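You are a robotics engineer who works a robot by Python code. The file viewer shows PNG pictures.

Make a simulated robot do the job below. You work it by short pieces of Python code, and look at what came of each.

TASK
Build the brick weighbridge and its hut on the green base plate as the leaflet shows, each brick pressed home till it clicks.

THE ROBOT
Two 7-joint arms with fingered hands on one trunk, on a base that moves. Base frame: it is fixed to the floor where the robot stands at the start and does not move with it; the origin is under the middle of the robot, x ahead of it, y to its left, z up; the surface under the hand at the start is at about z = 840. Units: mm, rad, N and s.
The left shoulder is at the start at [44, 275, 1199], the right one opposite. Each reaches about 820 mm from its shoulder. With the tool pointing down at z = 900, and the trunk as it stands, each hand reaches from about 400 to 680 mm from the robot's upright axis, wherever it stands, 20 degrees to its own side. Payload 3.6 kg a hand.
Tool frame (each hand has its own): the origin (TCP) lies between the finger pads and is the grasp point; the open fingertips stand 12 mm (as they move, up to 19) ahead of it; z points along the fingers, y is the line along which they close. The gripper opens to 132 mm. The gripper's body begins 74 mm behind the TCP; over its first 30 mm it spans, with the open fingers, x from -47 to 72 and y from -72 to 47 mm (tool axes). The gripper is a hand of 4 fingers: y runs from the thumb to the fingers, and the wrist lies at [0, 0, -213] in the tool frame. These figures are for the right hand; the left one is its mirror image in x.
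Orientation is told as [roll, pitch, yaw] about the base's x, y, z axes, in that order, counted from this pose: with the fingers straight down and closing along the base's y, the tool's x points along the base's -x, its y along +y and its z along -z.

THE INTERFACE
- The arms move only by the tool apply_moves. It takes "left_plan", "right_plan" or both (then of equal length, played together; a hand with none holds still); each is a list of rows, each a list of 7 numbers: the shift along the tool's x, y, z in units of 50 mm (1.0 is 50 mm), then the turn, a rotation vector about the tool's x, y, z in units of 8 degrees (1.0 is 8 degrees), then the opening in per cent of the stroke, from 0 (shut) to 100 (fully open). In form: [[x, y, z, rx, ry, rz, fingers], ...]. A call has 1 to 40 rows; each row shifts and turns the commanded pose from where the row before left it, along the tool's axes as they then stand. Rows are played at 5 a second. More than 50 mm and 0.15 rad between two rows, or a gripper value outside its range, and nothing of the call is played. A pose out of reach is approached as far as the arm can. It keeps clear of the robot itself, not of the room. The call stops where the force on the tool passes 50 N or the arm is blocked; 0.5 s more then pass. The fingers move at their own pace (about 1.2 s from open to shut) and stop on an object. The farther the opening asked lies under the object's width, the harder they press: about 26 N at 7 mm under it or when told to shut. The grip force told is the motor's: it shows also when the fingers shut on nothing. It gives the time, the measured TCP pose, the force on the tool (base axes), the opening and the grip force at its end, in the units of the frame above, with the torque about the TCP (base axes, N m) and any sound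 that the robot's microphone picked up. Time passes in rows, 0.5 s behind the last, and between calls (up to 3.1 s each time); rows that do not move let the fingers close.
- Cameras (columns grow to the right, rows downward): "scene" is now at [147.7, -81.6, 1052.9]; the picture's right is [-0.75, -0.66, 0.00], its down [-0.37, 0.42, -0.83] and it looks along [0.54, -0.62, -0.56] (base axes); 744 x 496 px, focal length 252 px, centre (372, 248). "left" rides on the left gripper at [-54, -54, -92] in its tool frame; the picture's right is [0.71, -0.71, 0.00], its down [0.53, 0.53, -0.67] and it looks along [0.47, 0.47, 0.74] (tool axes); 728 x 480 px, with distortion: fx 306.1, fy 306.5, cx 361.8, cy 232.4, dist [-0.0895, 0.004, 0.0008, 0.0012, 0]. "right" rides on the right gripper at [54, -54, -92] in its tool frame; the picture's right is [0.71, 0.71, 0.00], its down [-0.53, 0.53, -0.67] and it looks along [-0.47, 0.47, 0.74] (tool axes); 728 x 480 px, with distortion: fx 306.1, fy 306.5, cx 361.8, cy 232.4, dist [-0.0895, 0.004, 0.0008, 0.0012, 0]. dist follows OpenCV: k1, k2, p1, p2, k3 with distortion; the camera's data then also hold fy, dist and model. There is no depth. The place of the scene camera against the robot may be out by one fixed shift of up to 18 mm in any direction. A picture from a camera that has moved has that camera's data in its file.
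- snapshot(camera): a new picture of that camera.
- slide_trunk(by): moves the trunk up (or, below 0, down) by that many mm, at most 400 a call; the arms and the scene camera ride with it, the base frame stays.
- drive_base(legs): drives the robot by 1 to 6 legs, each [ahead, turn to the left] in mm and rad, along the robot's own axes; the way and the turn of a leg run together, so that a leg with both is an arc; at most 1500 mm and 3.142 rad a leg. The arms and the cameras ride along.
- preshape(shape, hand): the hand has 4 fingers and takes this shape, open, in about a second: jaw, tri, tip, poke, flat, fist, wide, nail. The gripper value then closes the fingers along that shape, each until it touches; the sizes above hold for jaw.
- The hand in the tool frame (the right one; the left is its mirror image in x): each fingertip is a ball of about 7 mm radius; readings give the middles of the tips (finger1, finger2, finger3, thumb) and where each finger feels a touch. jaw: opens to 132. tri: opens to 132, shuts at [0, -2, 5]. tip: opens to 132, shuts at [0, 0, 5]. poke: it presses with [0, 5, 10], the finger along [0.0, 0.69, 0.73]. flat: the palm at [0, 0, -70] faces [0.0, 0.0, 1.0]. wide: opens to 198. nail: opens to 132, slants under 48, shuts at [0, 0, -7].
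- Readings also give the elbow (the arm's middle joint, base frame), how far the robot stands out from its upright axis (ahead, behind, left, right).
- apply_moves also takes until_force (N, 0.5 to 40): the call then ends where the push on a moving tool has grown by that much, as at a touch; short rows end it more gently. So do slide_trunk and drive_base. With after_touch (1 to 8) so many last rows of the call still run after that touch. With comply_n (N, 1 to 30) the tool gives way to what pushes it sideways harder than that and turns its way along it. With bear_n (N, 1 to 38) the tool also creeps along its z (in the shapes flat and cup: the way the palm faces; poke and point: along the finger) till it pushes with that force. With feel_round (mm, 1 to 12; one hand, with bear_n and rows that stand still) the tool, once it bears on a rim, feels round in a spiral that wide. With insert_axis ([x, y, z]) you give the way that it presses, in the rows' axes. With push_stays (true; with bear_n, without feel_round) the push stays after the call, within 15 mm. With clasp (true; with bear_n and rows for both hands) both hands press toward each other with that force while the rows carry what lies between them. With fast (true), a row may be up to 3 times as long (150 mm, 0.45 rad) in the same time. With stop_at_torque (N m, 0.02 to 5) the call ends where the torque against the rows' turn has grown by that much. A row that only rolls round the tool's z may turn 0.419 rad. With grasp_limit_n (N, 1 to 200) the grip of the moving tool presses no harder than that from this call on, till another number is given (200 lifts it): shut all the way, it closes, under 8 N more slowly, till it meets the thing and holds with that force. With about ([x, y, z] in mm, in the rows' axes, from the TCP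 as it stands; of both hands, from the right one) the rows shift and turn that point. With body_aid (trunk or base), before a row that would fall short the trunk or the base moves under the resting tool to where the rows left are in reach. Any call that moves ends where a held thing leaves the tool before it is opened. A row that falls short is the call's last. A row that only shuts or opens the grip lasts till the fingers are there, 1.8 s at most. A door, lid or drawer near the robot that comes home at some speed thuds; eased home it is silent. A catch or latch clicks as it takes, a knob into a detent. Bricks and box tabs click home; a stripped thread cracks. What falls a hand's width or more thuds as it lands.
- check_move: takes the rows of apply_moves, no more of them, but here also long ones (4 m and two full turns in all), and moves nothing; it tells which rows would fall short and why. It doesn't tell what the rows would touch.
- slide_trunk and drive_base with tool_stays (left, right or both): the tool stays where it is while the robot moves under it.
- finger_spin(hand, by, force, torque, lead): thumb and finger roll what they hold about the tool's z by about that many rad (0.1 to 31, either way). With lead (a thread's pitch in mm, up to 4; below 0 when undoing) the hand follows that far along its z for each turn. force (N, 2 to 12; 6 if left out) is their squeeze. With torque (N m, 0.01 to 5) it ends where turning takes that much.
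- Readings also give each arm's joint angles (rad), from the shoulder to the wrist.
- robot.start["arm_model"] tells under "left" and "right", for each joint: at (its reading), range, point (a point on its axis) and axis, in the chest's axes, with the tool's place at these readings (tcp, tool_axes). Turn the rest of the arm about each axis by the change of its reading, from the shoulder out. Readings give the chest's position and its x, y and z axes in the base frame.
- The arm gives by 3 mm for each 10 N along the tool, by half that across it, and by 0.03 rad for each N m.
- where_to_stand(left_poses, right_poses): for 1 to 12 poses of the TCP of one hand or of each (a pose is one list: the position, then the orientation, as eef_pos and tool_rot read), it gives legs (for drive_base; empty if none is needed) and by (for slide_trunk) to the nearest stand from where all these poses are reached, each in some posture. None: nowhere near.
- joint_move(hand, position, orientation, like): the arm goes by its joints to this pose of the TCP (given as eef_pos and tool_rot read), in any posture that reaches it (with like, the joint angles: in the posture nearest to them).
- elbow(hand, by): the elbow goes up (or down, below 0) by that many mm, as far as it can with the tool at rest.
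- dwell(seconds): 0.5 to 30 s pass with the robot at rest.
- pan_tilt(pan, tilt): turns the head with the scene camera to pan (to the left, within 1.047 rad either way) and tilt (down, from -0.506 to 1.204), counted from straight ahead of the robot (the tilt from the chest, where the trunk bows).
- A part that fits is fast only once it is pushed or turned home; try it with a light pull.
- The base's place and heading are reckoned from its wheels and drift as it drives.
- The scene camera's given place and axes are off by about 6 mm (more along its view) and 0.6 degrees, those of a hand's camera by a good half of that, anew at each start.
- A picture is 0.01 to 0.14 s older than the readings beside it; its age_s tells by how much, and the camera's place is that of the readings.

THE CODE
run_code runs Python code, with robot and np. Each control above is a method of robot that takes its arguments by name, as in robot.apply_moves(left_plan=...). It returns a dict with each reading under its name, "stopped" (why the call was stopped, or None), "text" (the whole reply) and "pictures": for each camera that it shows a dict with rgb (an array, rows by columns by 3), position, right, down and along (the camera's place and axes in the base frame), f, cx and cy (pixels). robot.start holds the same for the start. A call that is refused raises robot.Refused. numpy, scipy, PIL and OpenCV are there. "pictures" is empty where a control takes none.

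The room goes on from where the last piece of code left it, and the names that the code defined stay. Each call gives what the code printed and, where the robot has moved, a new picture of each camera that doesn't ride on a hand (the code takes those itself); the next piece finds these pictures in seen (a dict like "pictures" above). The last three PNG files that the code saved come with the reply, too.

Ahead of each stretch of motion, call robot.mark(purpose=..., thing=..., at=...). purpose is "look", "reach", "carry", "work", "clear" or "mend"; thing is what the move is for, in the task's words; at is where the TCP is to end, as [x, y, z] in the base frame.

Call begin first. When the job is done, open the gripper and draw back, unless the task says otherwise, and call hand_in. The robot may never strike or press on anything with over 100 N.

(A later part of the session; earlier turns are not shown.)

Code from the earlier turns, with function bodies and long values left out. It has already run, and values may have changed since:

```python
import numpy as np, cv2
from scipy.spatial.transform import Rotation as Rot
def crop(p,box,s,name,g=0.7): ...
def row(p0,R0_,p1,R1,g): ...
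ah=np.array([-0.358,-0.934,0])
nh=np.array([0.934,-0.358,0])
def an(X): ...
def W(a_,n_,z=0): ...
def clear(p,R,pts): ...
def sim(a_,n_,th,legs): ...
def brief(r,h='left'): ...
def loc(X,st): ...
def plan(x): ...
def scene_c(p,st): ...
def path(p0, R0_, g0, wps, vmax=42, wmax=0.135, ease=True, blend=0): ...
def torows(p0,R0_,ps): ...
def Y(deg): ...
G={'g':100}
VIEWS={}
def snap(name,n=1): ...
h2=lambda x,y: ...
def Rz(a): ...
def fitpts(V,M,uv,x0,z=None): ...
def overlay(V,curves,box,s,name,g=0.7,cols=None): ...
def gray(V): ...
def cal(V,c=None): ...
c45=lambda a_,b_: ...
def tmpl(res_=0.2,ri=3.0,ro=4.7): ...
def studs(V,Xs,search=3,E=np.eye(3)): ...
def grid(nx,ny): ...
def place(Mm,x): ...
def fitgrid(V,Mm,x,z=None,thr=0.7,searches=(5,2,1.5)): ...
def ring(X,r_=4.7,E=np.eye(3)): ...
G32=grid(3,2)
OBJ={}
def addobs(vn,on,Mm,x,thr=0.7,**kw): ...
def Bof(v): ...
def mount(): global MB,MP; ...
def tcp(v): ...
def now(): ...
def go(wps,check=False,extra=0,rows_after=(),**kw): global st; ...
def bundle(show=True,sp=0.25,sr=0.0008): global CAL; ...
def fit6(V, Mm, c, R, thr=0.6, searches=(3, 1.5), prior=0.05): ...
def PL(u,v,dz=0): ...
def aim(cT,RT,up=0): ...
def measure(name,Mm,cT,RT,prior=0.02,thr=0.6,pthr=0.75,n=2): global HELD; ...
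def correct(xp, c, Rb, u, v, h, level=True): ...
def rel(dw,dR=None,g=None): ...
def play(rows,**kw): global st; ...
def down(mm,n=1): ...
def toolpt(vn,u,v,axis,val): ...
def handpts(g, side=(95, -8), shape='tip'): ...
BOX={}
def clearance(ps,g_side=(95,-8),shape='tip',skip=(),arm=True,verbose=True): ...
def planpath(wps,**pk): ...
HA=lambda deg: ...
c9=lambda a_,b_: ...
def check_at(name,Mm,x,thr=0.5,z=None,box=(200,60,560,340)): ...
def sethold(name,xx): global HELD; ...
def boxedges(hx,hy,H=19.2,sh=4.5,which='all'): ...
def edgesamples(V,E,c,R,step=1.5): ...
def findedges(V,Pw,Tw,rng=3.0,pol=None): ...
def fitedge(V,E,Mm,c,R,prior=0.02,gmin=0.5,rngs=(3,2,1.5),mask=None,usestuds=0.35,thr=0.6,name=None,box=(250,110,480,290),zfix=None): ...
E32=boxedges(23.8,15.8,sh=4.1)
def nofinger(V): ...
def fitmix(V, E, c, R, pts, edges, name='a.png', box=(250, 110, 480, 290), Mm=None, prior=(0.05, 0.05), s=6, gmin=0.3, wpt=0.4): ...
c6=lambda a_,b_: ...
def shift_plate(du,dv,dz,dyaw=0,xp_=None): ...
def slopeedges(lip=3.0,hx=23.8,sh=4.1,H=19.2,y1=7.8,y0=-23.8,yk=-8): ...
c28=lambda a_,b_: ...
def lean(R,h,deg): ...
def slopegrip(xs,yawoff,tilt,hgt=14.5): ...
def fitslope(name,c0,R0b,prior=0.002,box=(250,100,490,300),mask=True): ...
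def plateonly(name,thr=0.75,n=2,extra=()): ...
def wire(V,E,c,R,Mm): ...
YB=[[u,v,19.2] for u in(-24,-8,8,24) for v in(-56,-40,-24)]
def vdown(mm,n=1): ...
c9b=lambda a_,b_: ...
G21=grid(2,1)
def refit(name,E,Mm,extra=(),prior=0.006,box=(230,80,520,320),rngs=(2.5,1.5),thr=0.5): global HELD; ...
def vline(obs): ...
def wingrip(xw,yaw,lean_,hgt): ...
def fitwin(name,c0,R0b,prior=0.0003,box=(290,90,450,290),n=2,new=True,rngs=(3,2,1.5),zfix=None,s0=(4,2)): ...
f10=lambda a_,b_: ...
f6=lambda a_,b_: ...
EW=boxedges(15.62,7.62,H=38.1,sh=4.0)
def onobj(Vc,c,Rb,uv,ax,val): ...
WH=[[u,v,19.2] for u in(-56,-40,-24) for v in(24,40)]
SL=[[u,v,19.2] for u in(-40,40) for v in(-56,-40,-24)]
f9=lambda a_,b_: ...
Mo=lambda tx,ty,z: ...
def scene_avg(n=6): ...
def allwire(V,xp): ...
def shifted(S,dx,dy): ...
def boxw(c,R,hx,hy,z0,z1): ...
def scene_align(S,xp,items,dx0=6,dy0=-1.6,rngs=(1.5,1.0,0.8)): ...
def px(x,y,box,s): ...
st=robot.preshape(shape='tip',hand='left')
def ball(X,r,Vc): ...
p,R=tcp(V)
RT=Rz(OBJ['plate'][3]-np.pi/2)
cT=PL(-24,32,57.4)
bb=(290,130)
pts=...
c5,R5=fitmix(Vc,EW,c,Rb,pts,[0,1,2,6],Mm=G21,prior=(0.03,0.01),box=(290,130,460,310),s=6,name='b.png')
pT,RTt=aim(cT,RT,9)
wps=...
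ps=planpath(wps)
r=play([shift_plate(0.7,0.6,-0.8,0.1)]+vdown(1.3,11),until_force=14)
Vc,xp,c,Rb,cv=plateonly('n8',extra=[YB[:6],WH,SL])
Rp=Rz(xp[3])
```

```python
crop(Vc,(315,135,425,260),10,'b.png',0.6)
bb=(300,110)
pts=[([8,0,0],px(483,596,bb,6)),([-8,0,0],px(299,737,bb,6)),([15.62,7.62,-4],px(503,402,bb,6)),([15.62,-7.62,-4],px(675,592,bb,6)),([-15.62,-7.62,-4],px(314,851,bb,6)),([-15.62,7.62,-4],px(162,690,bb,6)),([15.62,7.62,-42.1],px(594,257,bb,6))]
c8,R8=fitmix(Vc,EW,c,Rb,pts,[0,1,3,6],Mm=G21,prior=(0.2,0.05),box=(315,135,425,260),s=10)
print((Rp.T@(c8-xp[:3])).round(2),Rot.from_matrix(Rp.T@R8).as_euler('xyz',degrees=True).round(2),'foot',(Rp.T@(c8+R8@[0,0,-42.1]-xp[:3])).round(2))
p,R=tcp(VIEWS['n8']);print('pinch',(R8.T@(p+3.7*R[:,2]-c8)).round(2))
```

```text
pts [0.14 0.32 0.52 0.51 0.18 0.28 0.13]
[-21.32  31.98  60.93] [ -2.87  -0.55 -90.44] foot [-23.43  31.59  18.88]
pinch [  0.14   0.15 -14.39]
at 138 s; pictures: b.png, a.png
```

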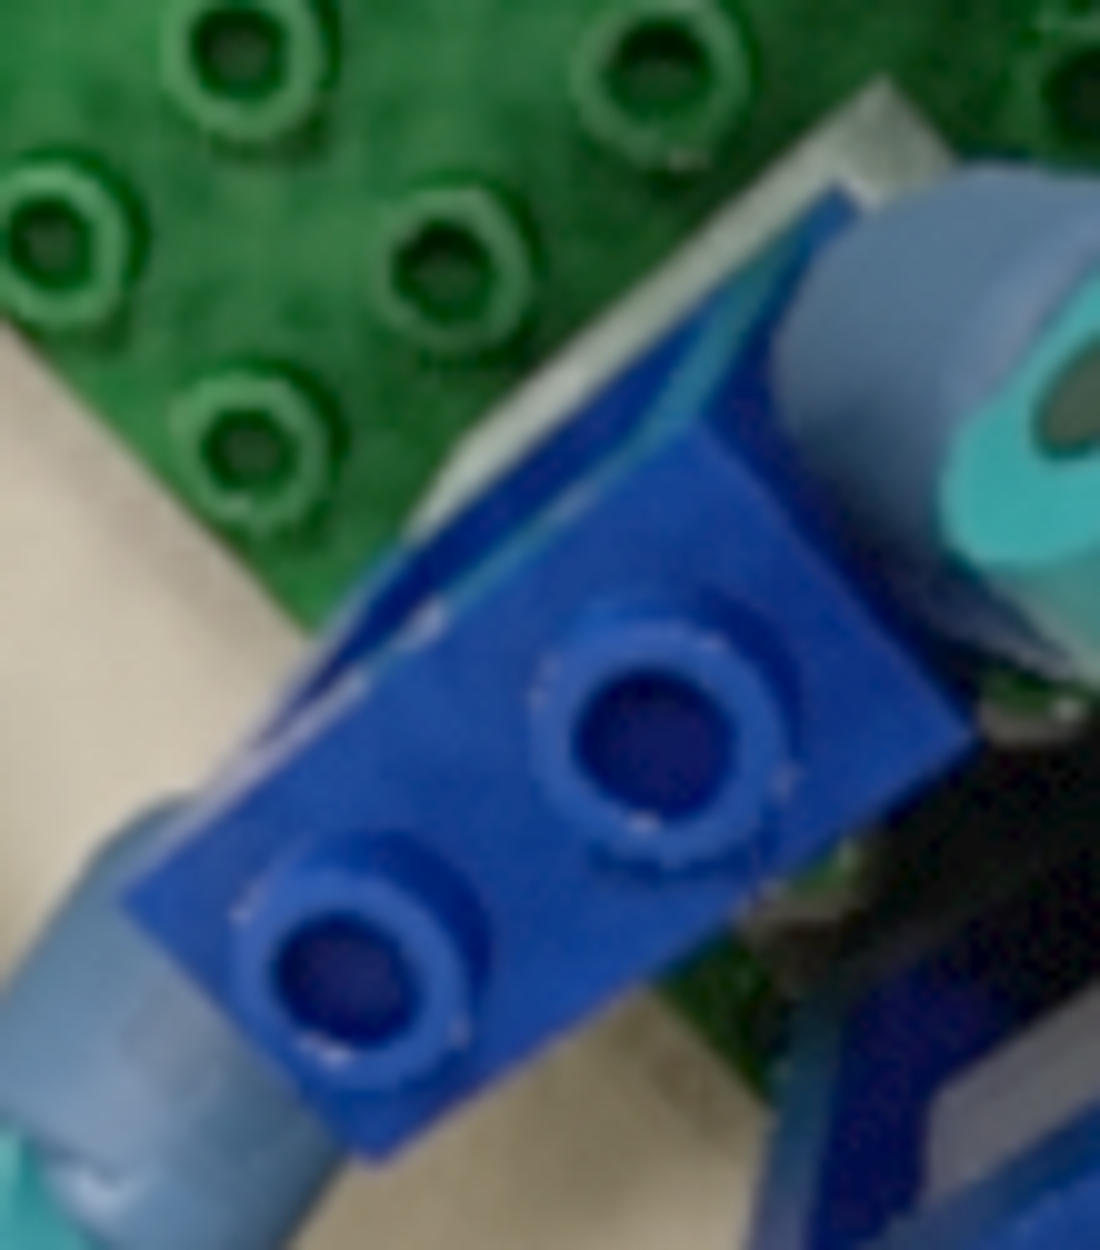

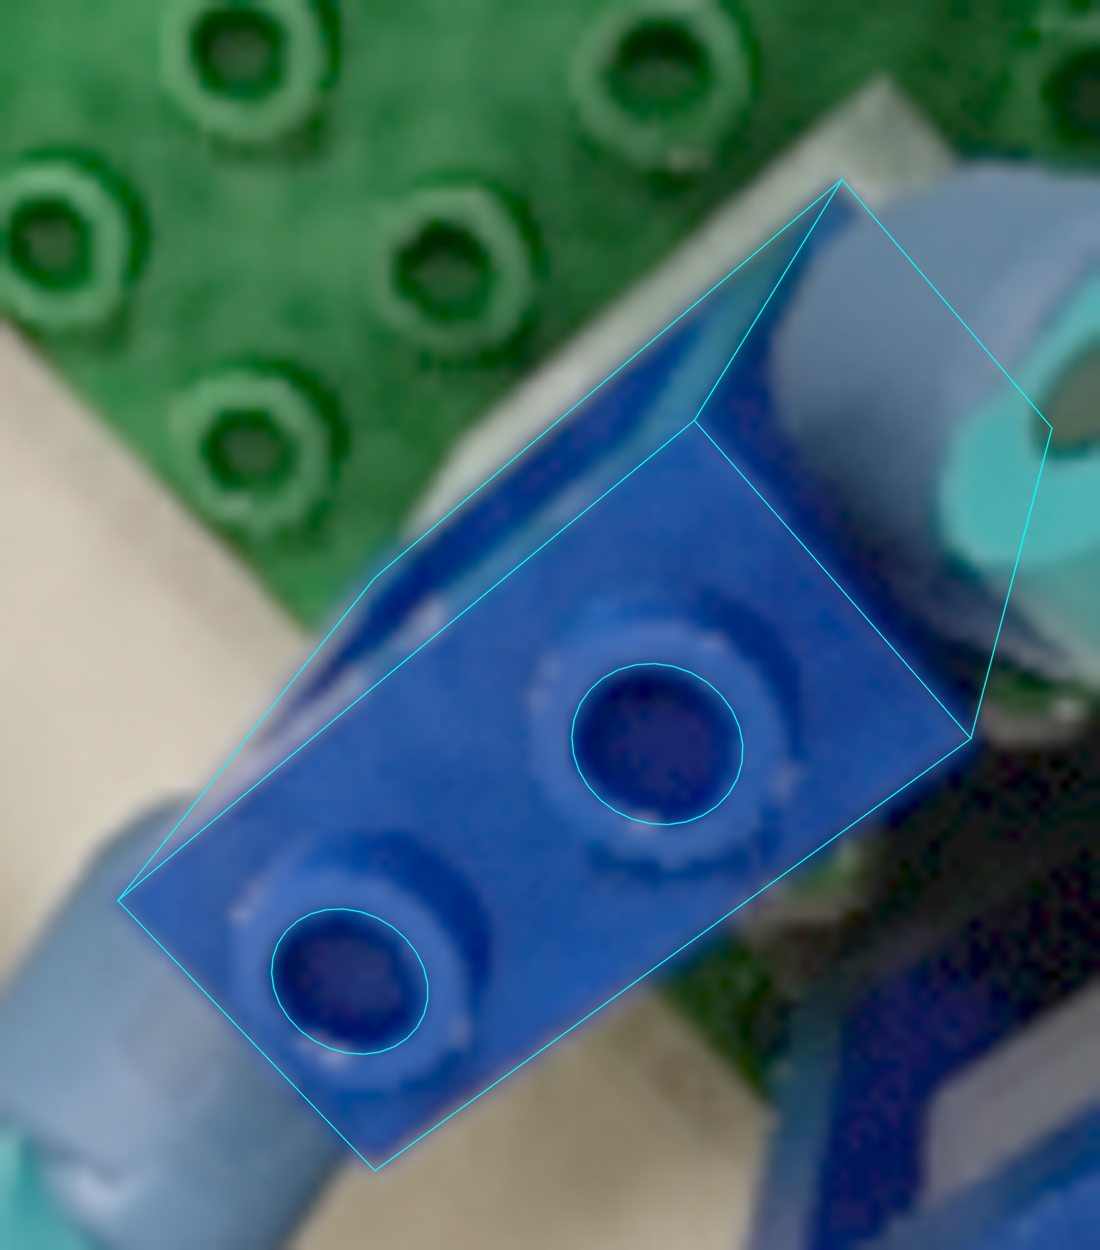

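```python
HELD=[R.T@(c8-p),R.T@R8];OBJ['plate']=xp.copy()
RT=Rp@Rz(-np.pi/2);cT=xp[:3]+Rp@[-24.3,32,57.4]
pT,RTt=aim(cT,RT,5.6)
robot.mark(purpose='mend',thing='second blue window',at=[float(x) for x in pT])
r1=row(p,R,p+[0,0,2.2],R,0);r2=row(p+[0,0,2.2],R,pT,RTt,0)
play([r1,r2,[0,0,0,0,0,0,0]])
def fitw2(name):
    global HELD
    Vc,xp,c,Rb,cv=plateonly(name,extra=[YB[:6],WH,SL],n=3);Rp=Rz(xp[3]);p,R=tcp(VIEWS[name])
    overlay(Vc,cv+wire(Vc,EW,c,Rb,G21),(315,135,425,260),10,'a.png',0.6)
    print('foot',(Rp.T@(c+Rb@[0,0,-42.1]-xp[:3])).round(2))
    return Vc,xp,c,Rb
Vc,xp,c,Rb=fitw2('n9')
```

```text
t 138.7 stop None pos [552.4, -276.4, 899.0] rot [-0.004, -0.335, -2.19] F [-0.4, 0.6, 1.1] T [-0.01, 0.01, -0.01] open 29.4 grip 22.3
  q [1.042, 1.456, -1.876, 1.585, -0.916, 0.534, -2.967] elbow [   0.  197. 1327.] tcp [191. 319. 899.]
  > left_touch: [-, [0.1, 14.4, 5.1], -, [0.0, -17.0, 3.8]]
  > left joints allow a turn about the tool's z of: [0.0, -6.283]
plate [ 509.   -278.56  851.06] -125.22 34 0.18 held in plate axes [-24.96  32.4   60.77] [ -0.37  -0.17 -90.03]
foot [-25.23  32.28  18.67]
at 139 s; pictures: scene, a.png
```

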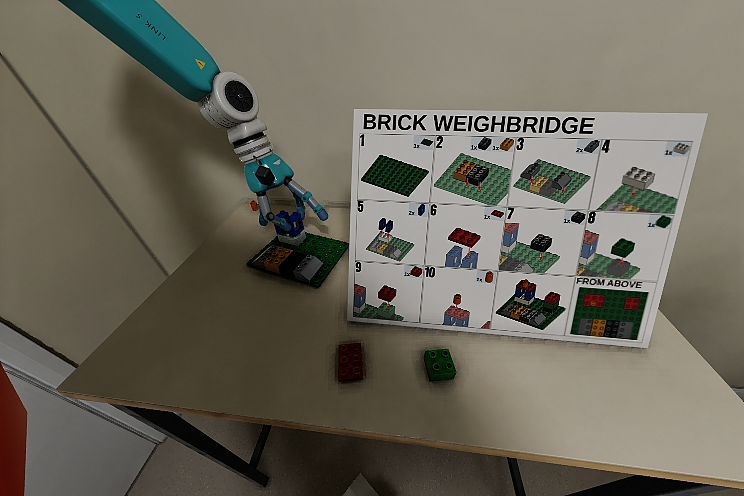

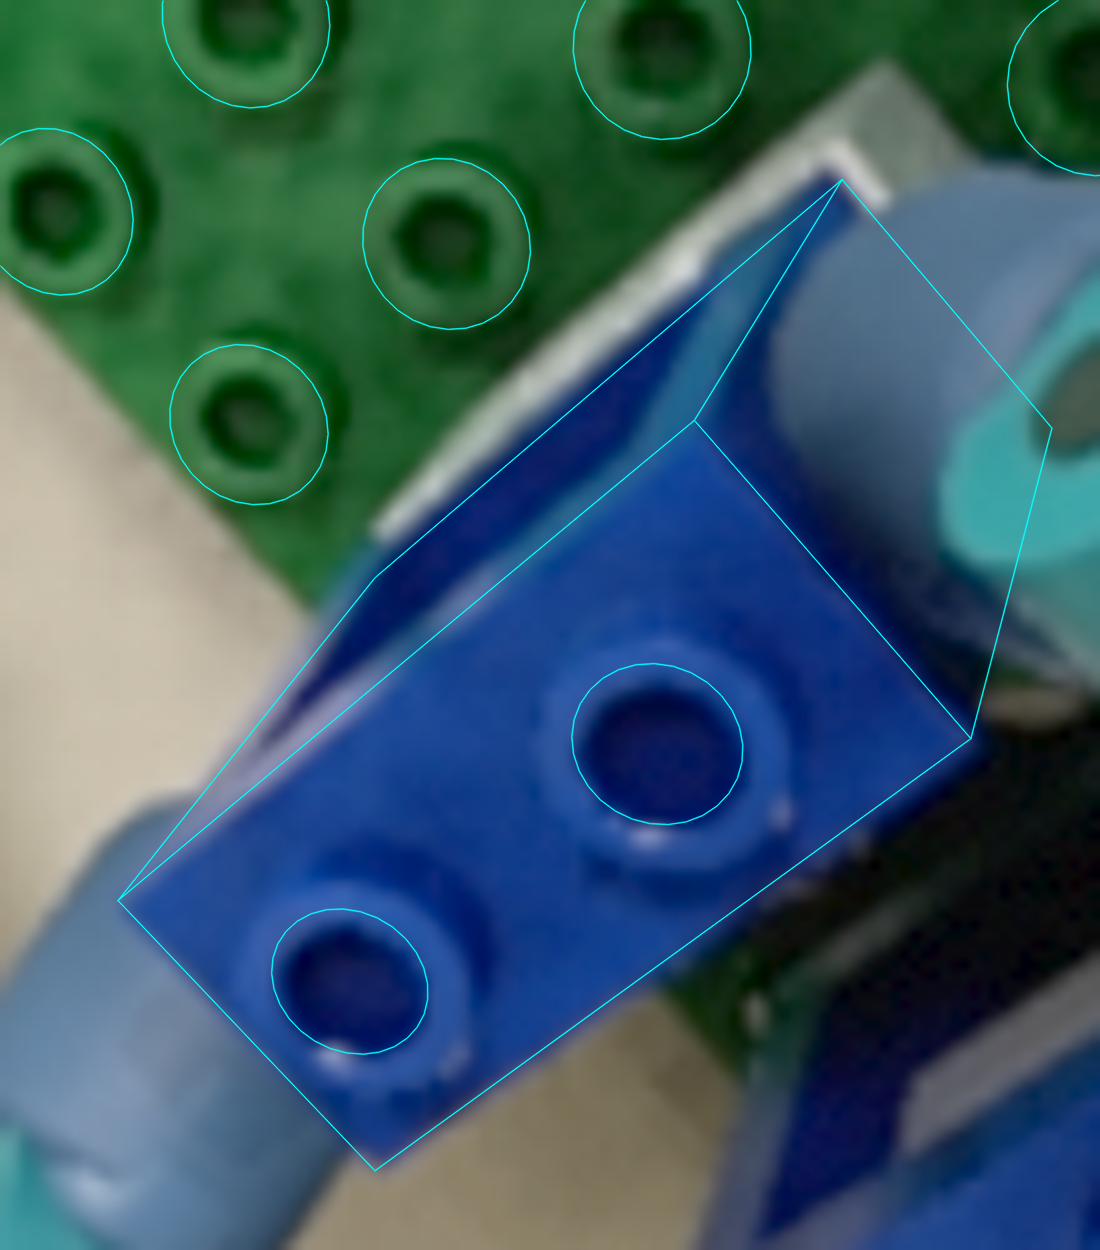

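```python
bb=(315,135);Rp=Rz(xp[3]);p,R=tcp(VIEWS['n9'])
pts=[([8,0,0],px(662,755,bb,10)),([-8,0,0],px(352,992,bb,10)),([15.62,7.62,-4],px(704,430,bb,10)),([15.62,-7.62,-4],px(983,750,bb,10)),([-15.62,-7.62,-4],px(385,1181,bb,10)),([-15.62,7.62,-4],px(120,912,bb,10)),([15.62,7.62,-42.1],px(828,161,bb,10)),([-15.62,7.62,-42.1],px(368,548,bb,10))]
c9,R9=fitmix(Vc,EW,c,Rb,pts,[0,1,3,6],Mm=G21,prior=(0.2,0.05),box=(315,135,425,260),s=10)
print((Rp.T@(c9-xp[:3])).round(2),Rot.from_matrix(Rp.T@R9).as_euler('xyz',degrees=True).round(2),'foot',(Rp.T@(c9+R9@[0,0,-42.1]-xp[:3])).round(2))
print('pinch',(R9.T@(p+3.7*R[:,2]-c9)).round(2))
overlay(Vc,wire(Vc,EW,c9,R9,G21)+wire(Vc,E32,xp[:3]+Rp@[-40,32,19.2],Rp,np.zeros((0,3))),(315,135,425,260),10,'a.png',0.6)
print(robot.start['arm_model']['left'])
```

```text
pts [0.46 0.4  0.3  0.42 0.82 0.39 0.93 1.06]
[-25.37  32.17  61.44] [  1.56  -0.79 -90.23] foot [-24.23  31.58  19.36]
pinch [ -0.27   0.06 -15.06]
{'at': [1.92492, 0.33842, -1.08455, 1.48528, -1.25245, 1.77081, 0.04643], 'range': [[-1.15192, 2.96706], [-0.40143, 2.56563], [-2.56563, 2.56563], [0.03491, 2.51327], [-2.86234, 2.86234], [-2.00713, 2.00713], [-3.00197, 3.00197]], 'point': [[19.0, 214.7, 1.5], [37.9, 274.7, 27.4], [125.6, 268.5, 59.5], [326.4, 225.7, 139.3], [349.3, 136.0, 167.1], [339.6, -55.7, 205.8], [340.8, -55.7, 150.8]], 'axis': [[0.0002, -0.9554, -0.2955], [-0.3475, -0.2771, 0.8958], [-0.937, 0.0657, -0.3432], [0.3242, -0.203, -0.924], [0.0498, 0.979, -0.1976], [0.9987, -0.0464, 0.0218], [-0.0218, 0.0, 0.9998]], 'slides': [False, False, False, False, False, False, False], 'tcp': [344.2, -55.7, -7.0], 'tool_axes': [[-0.9998, -0.0001, -0.0218], [-0.0001, 1.0, 0.0], [0.0218, 0.0, -0.9998]]}
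at 139 s; pictures: a.png
```

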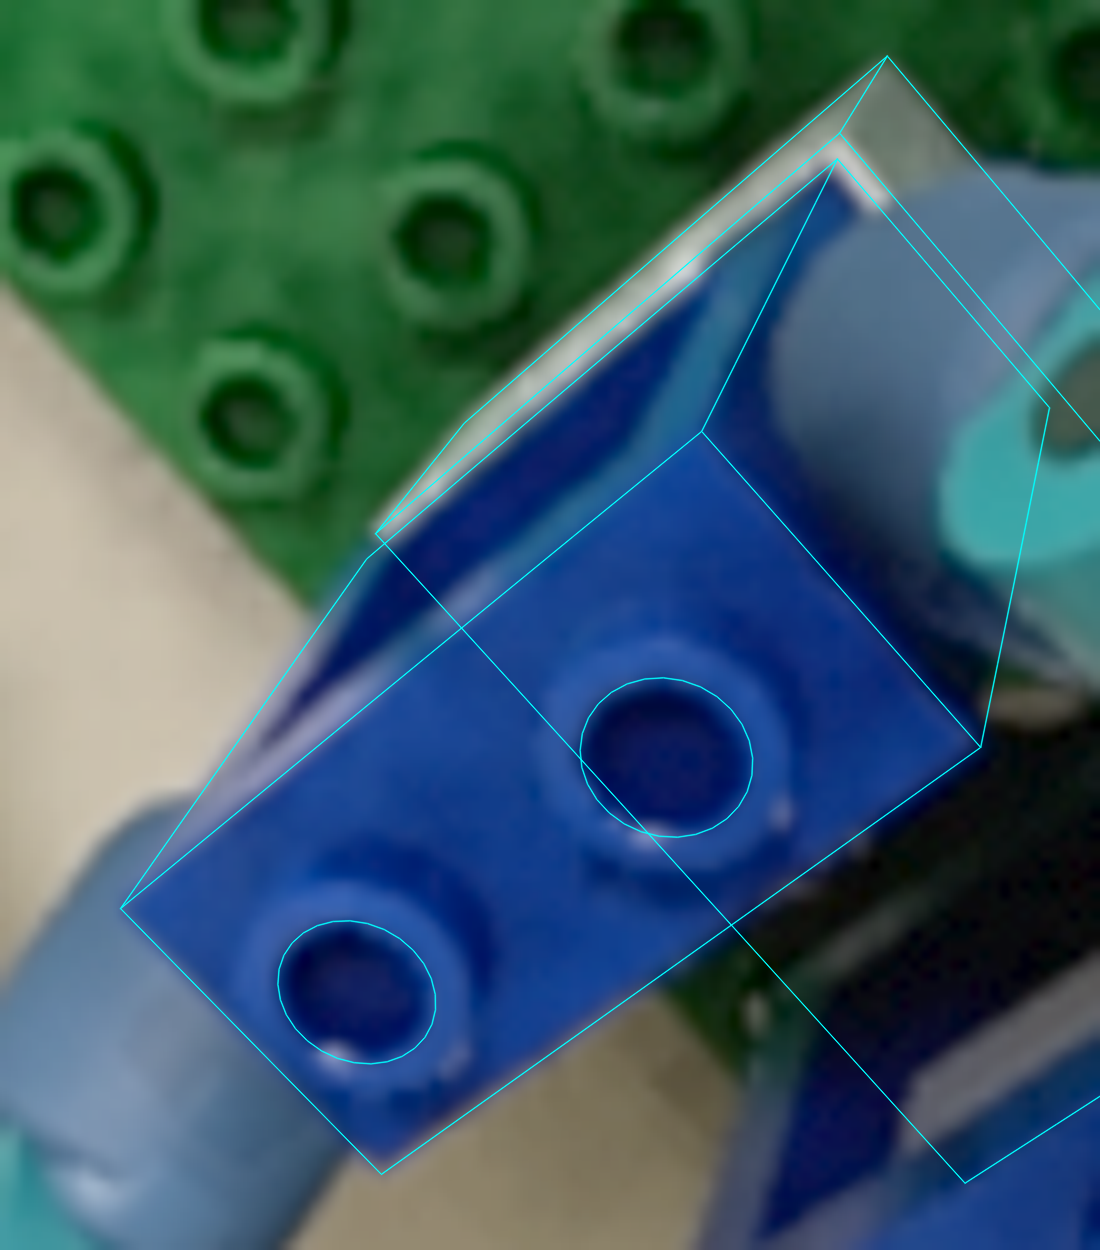

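```python
HELD=[R.T@(c9-p),R.T@R9]
robot.mark(purpose='work',thing='second blue window',at=[float(x) for x in p+[0,0,-4]])
r=play([shift_plate(0.2,0.15,-1.0)]+vdown(1.3,11),until_force=16)
Vc,xp,c,Rb,cv=plateonly('n10',extra=[YB[:6],WH,SL]);Rp=Rz(xp[3])
overlay(Vc,cv+wire(Vc,EW,xp[:3]+Rp@[-24,32,57.4],Rp@Rz(-np.pi/2),G21)+wire(Vc,EW,xp[:3]+Rp@[-56,32,57.4],Rp@Rz(-np.pi/2),G21),(300,110,480,300),6,'a.png',0.6)
print(st['left_fingertips'])
```

```text
t 141.5 stop stopped in row 12 (left hand): the force on the tool changed by as much as was asked; the commanded pose now lies on the row's line, as far along as the tool got pos [550.6, -276.7, 896.1] rot [-0.001, -0.336, -2.19] F [-0.6, -0.9, 6.4] T [-0.01, 0.02, -0.01] open 29.7 grip 22.3
  q [0.93, 1.449, -1.733, 1.566, -0.991, 0.567, -2.927] elbow [  -4.  194. 1312.] tcp [191. 317. 896.]
  > left_touch: [-, [0.3, 14.4, 4.2], -, [0.5, -16.2, 3.6]]
  > left joints allow a turn about the tool's z of: [0.175, -6.283]
  > heard: click
  > stopped in row 12 (left hand): the force on the tool changed by as much as was asked; the commanded pose now lies on the row's line, as far along as the tool got
plate [ 509.57 -278.24  849.05] -125.16 34 0.18 held in plate axes [-24.44  32.23  57.37] [  1.53  -0.68 -90.26]
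[[-76.6, 0.7, 3.8], [0.0, 17.8, 4.4], [84.7, -0.1, 0.0], [-0.2, -19.7, 3.9]]
at 141 s; pictures: scene, a.png
```

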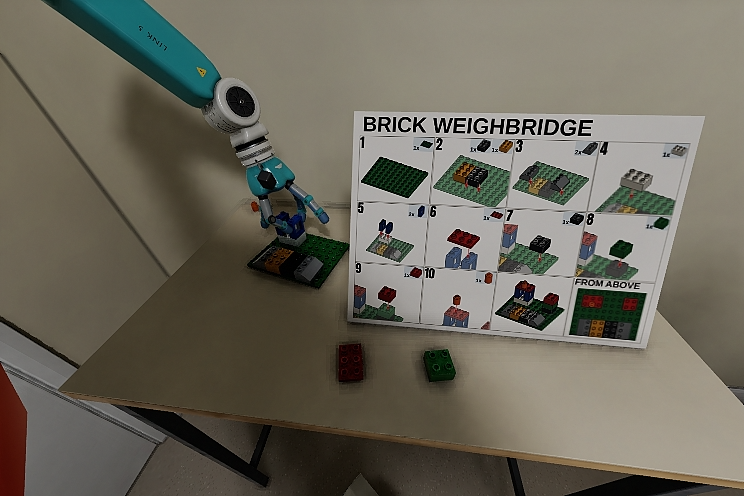

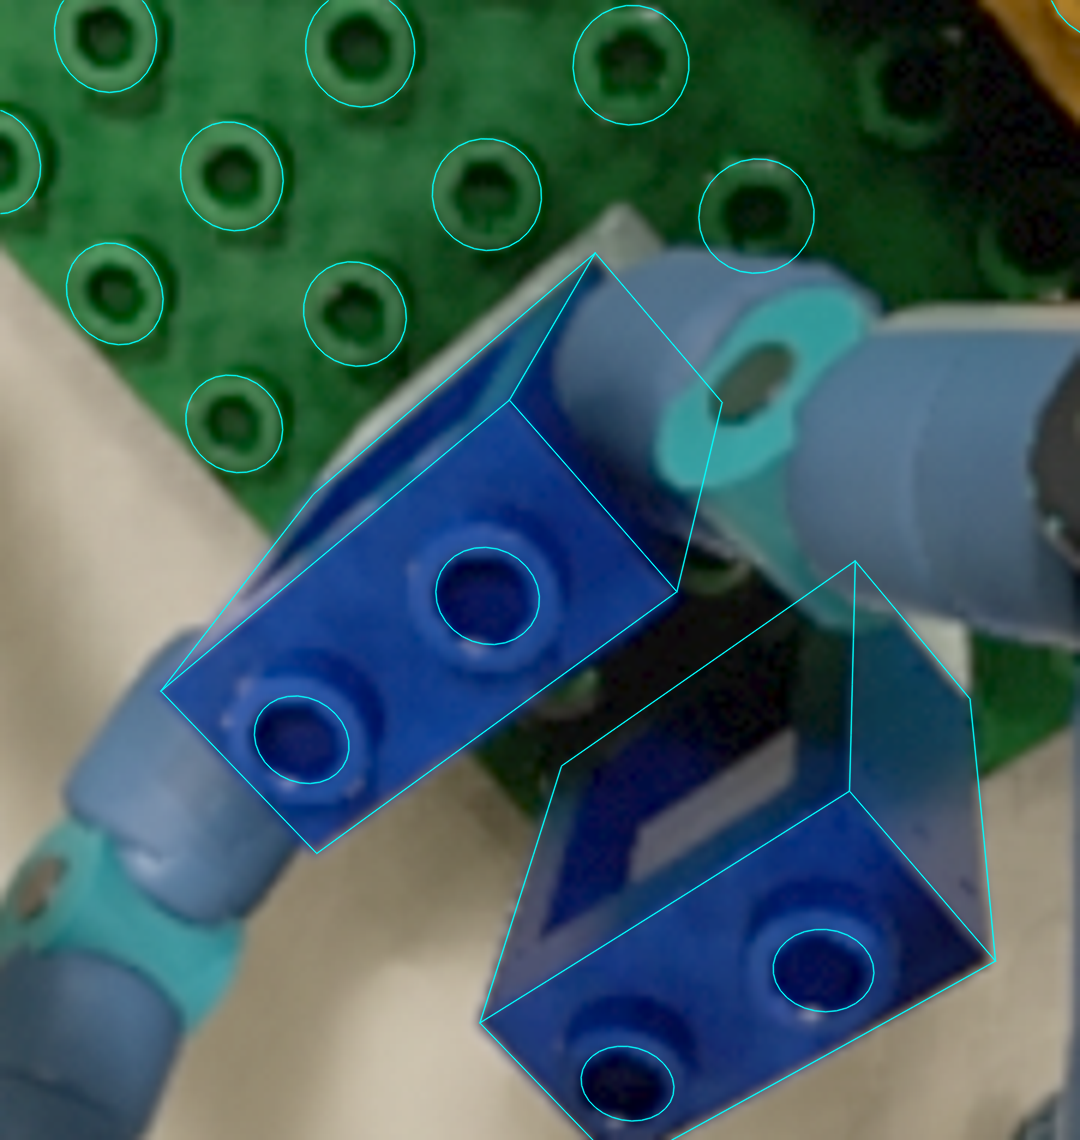

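```python
OBJ['plate']=np.array([509.6,-278.5,850.3,np.radians(-125.22)])
BOX['win2']=(PL(-24,32),OBJ['plate'][3],8,16,908.5)
p,R=now()
rp=OBJ['redpl'];pH=np.array([rp[0],rp[1],897.])-4*nh
wps=[(p+[0,0,34],R,80,16),(W(200,235,945),lean(Y(-115),ah,6),65),(W(245,120,925),Y(-103),58),(W(305,75,908),Y(-98.5),55),(pH,Y(-98.5),55)]
G0=G['g'];G['g']=100
ps=planpath(wps);clearance([(p,R,100)],shape='jaw');clearance(ps,shape='jaw');go(wps,check=True);G['g']=G0
clearance([(np.array([rp[0],rp[1],851.5]),Y(-98.5),46)],shape='jaw')
```

```text
{'table': (19.1, 0), 'black': (23.3, 0), 'white': (23.7, 0), 'yellow': (13.2, 0), 'plate': (13.0, 0), 'slopeL': (14.4, 0), 'win1': (21.2, 0), 'win2': (43.9, 0), '-ik': (-0.0, 0)} q [ 0.93  1.44 -1.74  1.57 -1.    0.56 -2.92] elbow [  -4.  194. 1314.]
{'leaflet': (39.5, 11), 'table': (28.0, 0), 'black': (29.1, 0), 'white': (21.4, 0), 'redpl': (36.8, 11), 'yellow': (21.1, 0), 'plate': (19.1, 0), 'slopeL': (22.0, 0), 'win1': (5.7, 2), 'win2': (16.9, 3), '-ik': (-0.0, 11)} q [ 1.08  0.89 -1.8   2.23 -2.26  1.15 -0.58] elbow [ 151.  233. 1243.]
12 rows: every row is in reach
left fingertips at the last pose, as now bent (base frame): [[253.0, -412.0, 893.0], [282.0, -339.0, 893.0], [277.0, -252.0, 897.0], [244.0, -333.0, 893.0]]
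{'leaflet': (19.0, 0), 'table': (-0.5, 0), 'redpl': (5.8, 0), 'green': (42.8, 0), '-ik': (-0.0, 0)} q [ 0.96  0.84 -1.78  2.09 -2.33  1.12 -0.65] elbow [ 145.  220. 1208.]
at 141 s; pictures: scene
```

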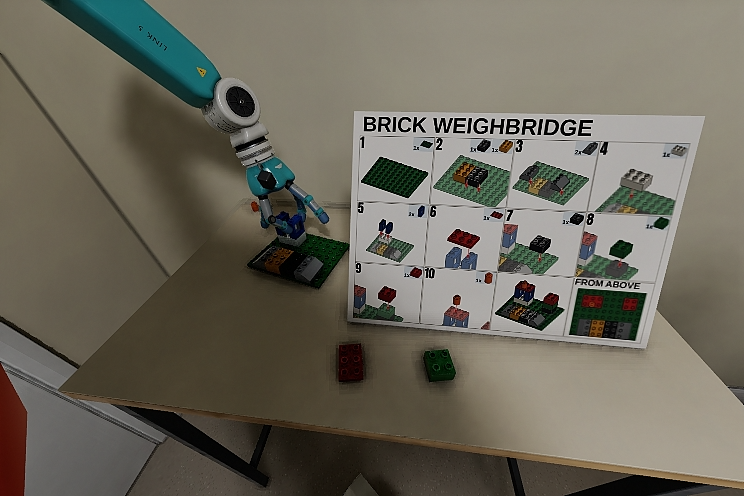

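```python
robot.mark(purpose='clear',thing='second blue window',at=[float(x) for x in p+[0,0,42]])
st=robot.preshape(shape='jaw',hand='left');G['g']=100;brief(st)
p,R=now()
wps=[(p+[0,0,42],lean(Y(-123),ah,13),100,18),(W(200,235,950),lean(Y(-115),ah,4),75),(W(245,120,925),Y(-103),60),(W(305,75,908),Y(-98.5),55),(pH,Y(-98.5),55)]
ps=planpath(wps);b_=clearance(ps,shape='jaw')
if min(v[0] for k,v in b_.items() if k!='-ik')>10:
    robot.mark(purpose='reach',thing='red roof plate',at=[float(x) for x in pH])
    r=go(wps,extra=1)
    V=snap('r1',3);Vc=cal(V)
    xr,uv,ok,e=fitgrid(Vc,G32,rp,thr=0.5,searches=(8,2,1.5));print(xr,np.degrees(xr[3]),ok,e.round(2))
    overlay(Vc,[ring(X) for X in place(G32,xr)],(200,30,560,330),3.5,'a.png',0.7)
```

```text
t 142.4 stop None pos [551.5, -276.8, 892.9] rot [-0.003, -0.335, -2.191] F [0.3, -0.3, 0.2] T [0.01, 0.01, 0.04] open 126.5 grip 0.1
  q [0.927, 1.443, -1.735, 1.56, -0.99, 0.567, -2.93] elbow [  -4.  192. 1317.] tcp [191. 318. 893.]
{'leaflet': (39.5, 11), 'table': (28.1, 0), 'black': (28.5, 0), 'white': (25.9, 0), 'redpl': (36.8, 11), 'yellow': (20.0, 0), 'plate': (21.3, 0), 'slopeL': (20.9, 0), 'win1': (22.8, 0), 'win2': (25.7, 3), '-ik': (-0.0, 11)} q [ 1.1   0.88 -1.82  2.23 -2.26  1.14 -0.56] elbow [ 155.  235. 1247.]
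t 145.3 stop None pos [262.6, -337.5, 897.1] rot [-0.004, -0.002, -1.716] F [-0.2, -0.5, -0.1] T [0.02, 0.01, 0.01] open 72.2 grip 0.0
  q [1.061, 0.894, -1.773, 2.236, -2.258, 1.171, -0.588] elbow [ 148.  231. 1240.] tcp [351.  70. 897.]
  > left joints allow a turn about the tool's z of: [3.316, -4.538]
  tcp [ 261.66 -336.38  895.85] err [-1.56 -0.47 -1.15] [-0.0021  0.0015  0.0008] rows 13
[ 267.11962255 -336.83327713  849.5559293     2.99219736] 171.440280371217 [ True  True  True  True  True  True] [0.11 0.1  0.06 0.17 0.02 0.07]
at 145 s; pictures: scene, a.png
```

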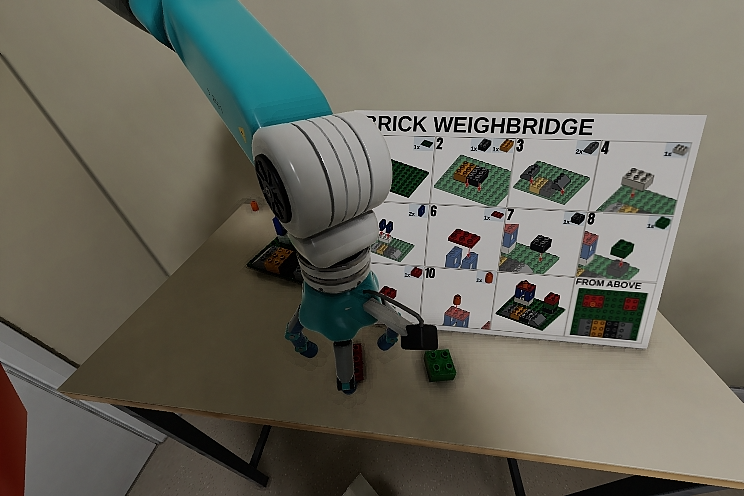

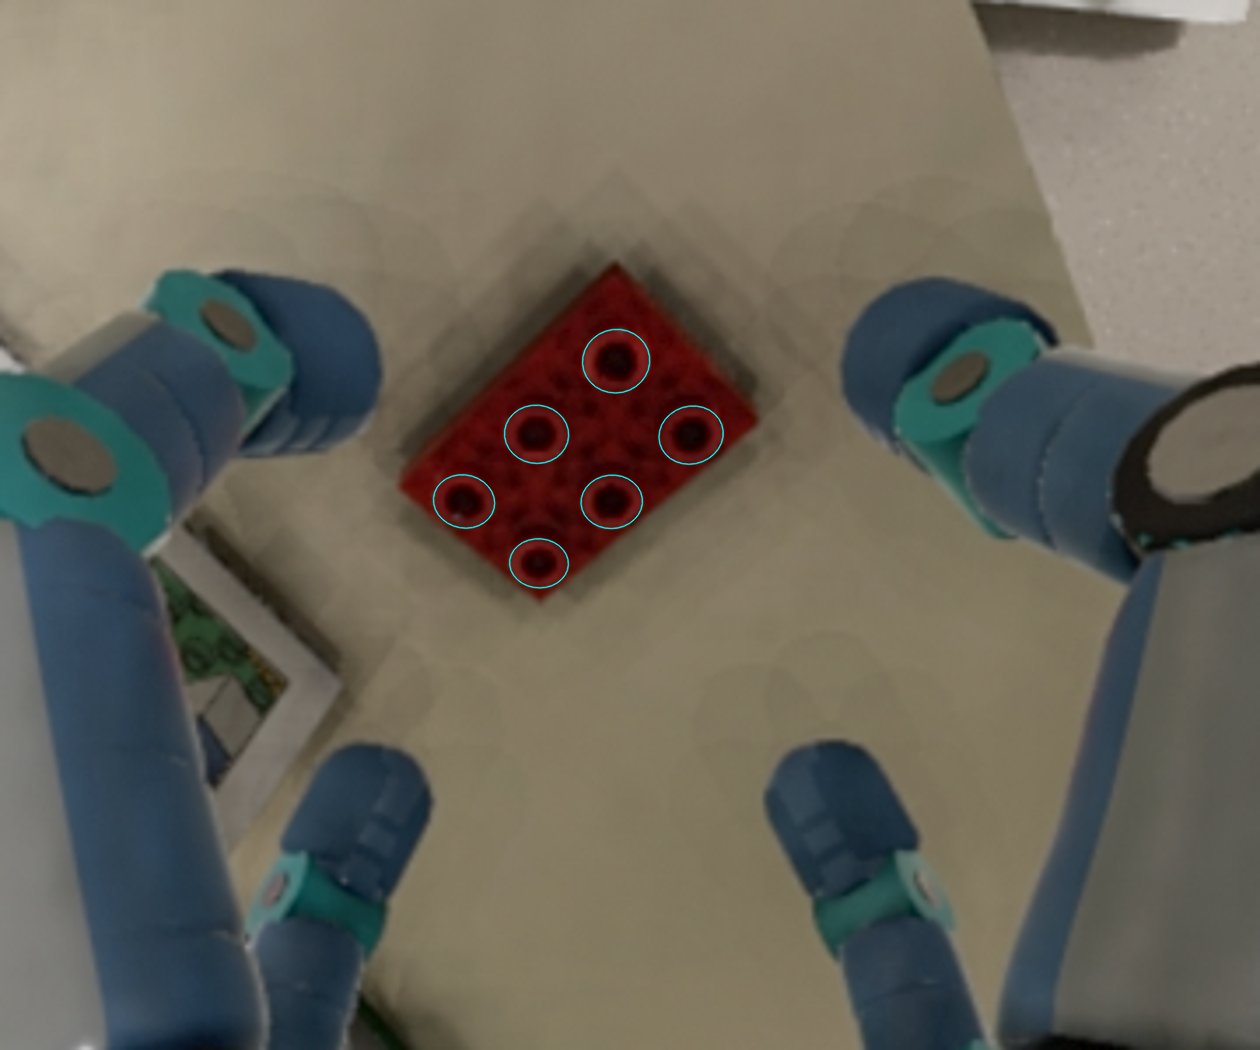

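```python
RG=Y(np.degrees(xr[3])-270)
pG=np.array([xr[0],xr[1],851.0])
robot.mark(purpose='reach',thing='red roof plate',at=[float(x) for x in pG])
go([(pG+[0,0,22],RG,48,12),(pG+[0,0,5],RG,47,9)],extra=0)
V=snap('r2',2);Vc=cal(V);p,R=tcp(V)
xr2,uv,ok,e=fitgrid(Vc,G32,xr,thr=0.5,searches=(5,2,1.5));print(xr2,np.degrees(xr2[3]),ok,'in tool',(R.T@(xr2[:3]-p)).round(2))
d=xr2[:3]-p;d[2]=-1.2
play([rel(d)]+vdown(1.2,8),until_force=3)
print(st['left_fingertips'])
V=snap('r3',2);Vc=cal(V);p,R=tcp(V)
xr3,uv,ok,e=fitgrid(Vc,G32,xr2,thr=0.5,searches=(5,2,1.5));print(xr3,np.degrees(xr3[3]),ok,'in tool',(R.T@(xr3[:3]-p)).round(2))
overlay(Vc,[ring(X) for X in place(G32,xr3)],(200,60,560,360),3.5,'a.png',0.7)
```

```text
t 146.8 stop None pos [268.6, -337.1, 858.1] rot [-0.004, -0.004, -1.718] F [-0.4, 0.7, 0.2] T [0.04, -0.01, 0.02] open 62.9 grip 0.0
  q [0.995, 0.857, -1.798, 2.119, -2.314, 1.108, -0.63] elbow [ 146.  227. 1218.] tcp [349.  75. 858.]
  > left joints allow a turn about the tool's z of: [3.142, -4.538]
  tcp [ 267.34 -336.    859.51] err [0.22 0.83 3.51] [-0.0027  0.0033  0.0008] rows 5
[ 266.56323675 -335.70649093  852.21272749    2.99206577] 171.43274043867706 [ True  True  True  True  True  True] in tool [ 0.2  -0.79  7.3 ]
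t 148.7 stop stopped in row 7 (left hand): the force on the tool changed by as much as was asked; the commanded pose now lies on the row's line, as far along as the tool got pos [266.4, -336.8, 853.1] rot [-0.003, -0.002, -1.718] F [0.2, 0.5, 4.2] T [0.03, -0.06, 0.03] open 62.2 grip 0.0
  q [0.986, 0.848, -1.799, 2.107, -2.321, 1.107, -0.628] elbow [ 146.  222. 1211.] tcp [349.  73. 853.]
  > left_touch: [-, [1.8, 38.4, 12.7], [38.0, -0.2, 13.0], -]
  > left joints allow a turn about the tool's z of: [3.142, -4.538]
  > stopped in row 7 (left hand): the force on the tool changed by as much as was asked; the commanded pose now lies on the row's line, as far along as the tool got
[[-37.7, 0.4, 5.0], [0.6, 37.2, 5.2], [38.7, -0.5, 5.6], [0.0, -37.5, 5.1]]
[ 268.39340717 -334.24614109  850.58430824    2.99044672] 171.3399759492289 [ True  True  True  True  True  True] in tool [0.34 0.42 2.86]
at 149 s; pictures: scene, a.png
```

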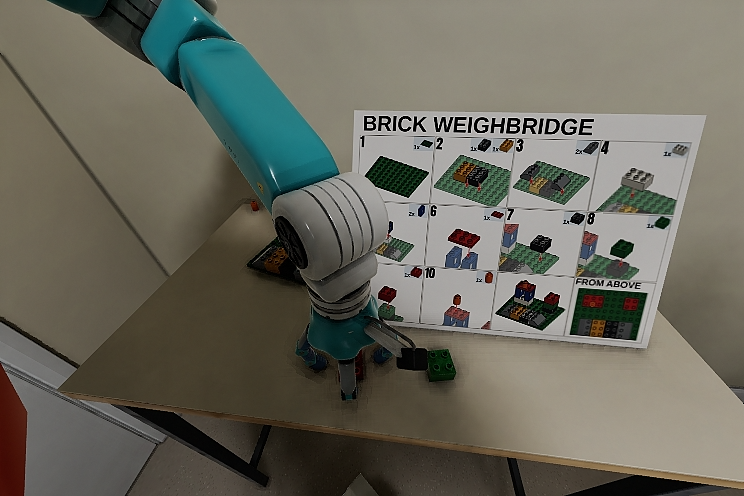

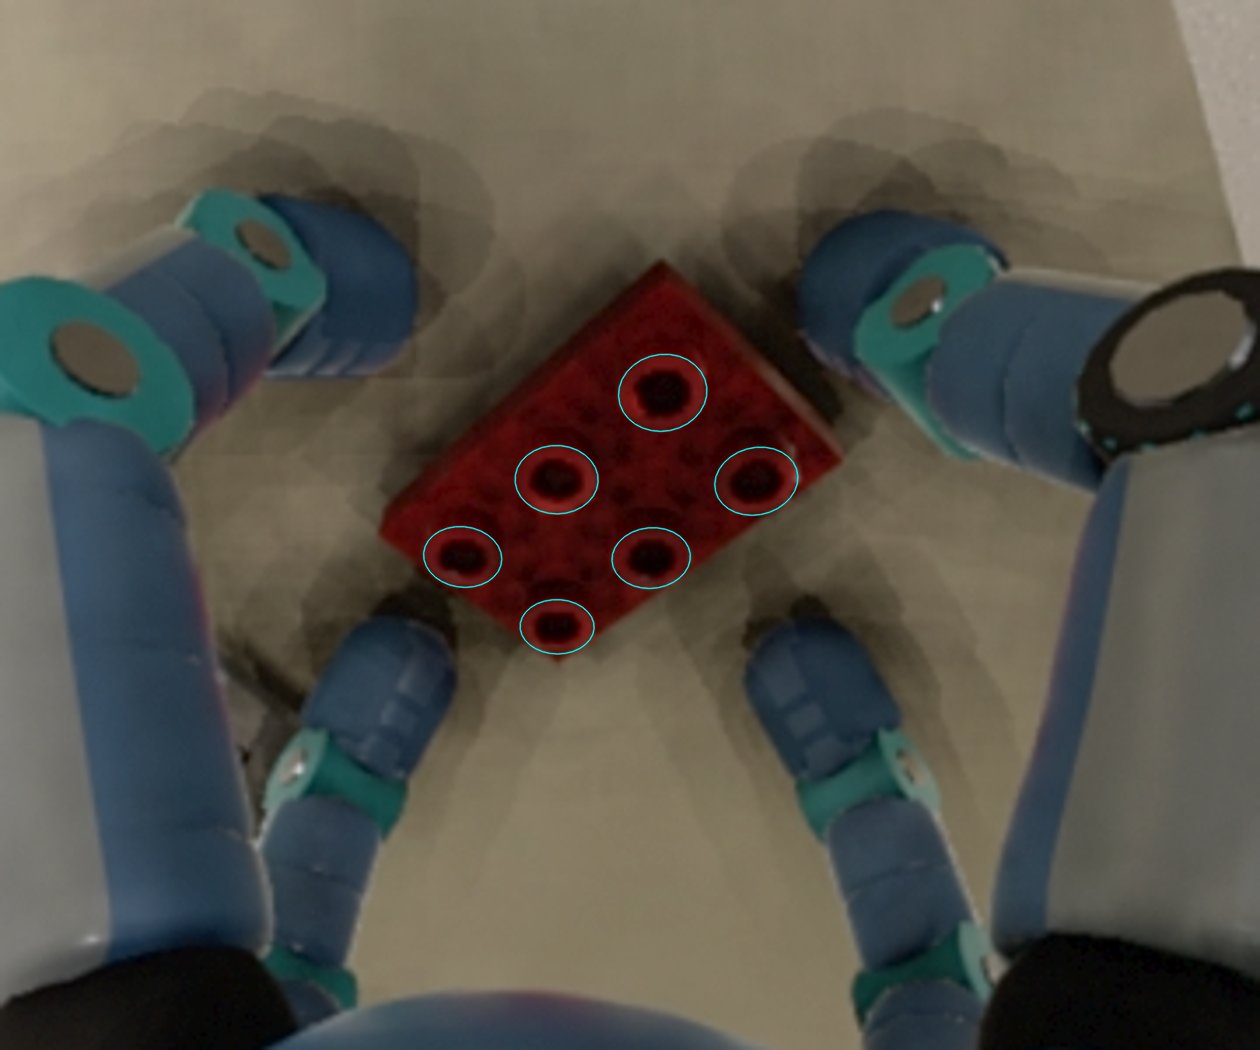

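```python
play([[0,0,0.5/50,0,0,0,36],[0,0,0.6/50,0,0,0,22],[0,0,0,0,0,0,0]],grasp_limit_n=9)
print(st['left_fingertips'])
V=snap('r4',2);Vc=cal(V);p,R=tcp(V)
xr4,uv,ok,e=fitgrid(Vc,G32,np.r_[p+R@[0.3,0.4,2.5],xr3[3]],thr=0.5,searches=(5,2,1.5));print(xr4,np.degrees(xr4[3]),ok,'in tool',(R.T@(xr4[:3]-p)).round(2))
overlay(Vc,[ring(X) for X in place(G32,xr4)],(240,90,500,320),5,'a.png',0.7)
```

```text
t 150.4 stop None pos [266.4, -336.7, 852.9] rot [-0.004, -0.004, -1.718] F [0.6, 0.1, 3.2] T [0.02, 0.01, 0.01] open 41.7 grip 8.7
  q [0.984, 0.848, -1.799, 2.107, -2.325, 1.105, -0.628] elbow [ 146.  222. 1211.] tcp [349.  73. 853.]
  > left_touch: [[-16.8, 0.2, 8.6], [-0.8, 22.3, 7.4], [18.0, -0.5, 8.7], -]
  > left joints allow a turn about the tool's z of: [3.142, -4.538]
[[-19.9, 0.5, 5.5], [0.9, 29.2, 5.4], [20.6, 0.5, 4.1], [0.5, -29.8, 5.8]]
[ 268.64487571 -333.55477193  850.72215335    2.98984588] 171.30555048734618 [ True  True  True  True  True  True] in tool [1.03 0.59 2.46]
at 150 s; pictures: scene, a.png
```

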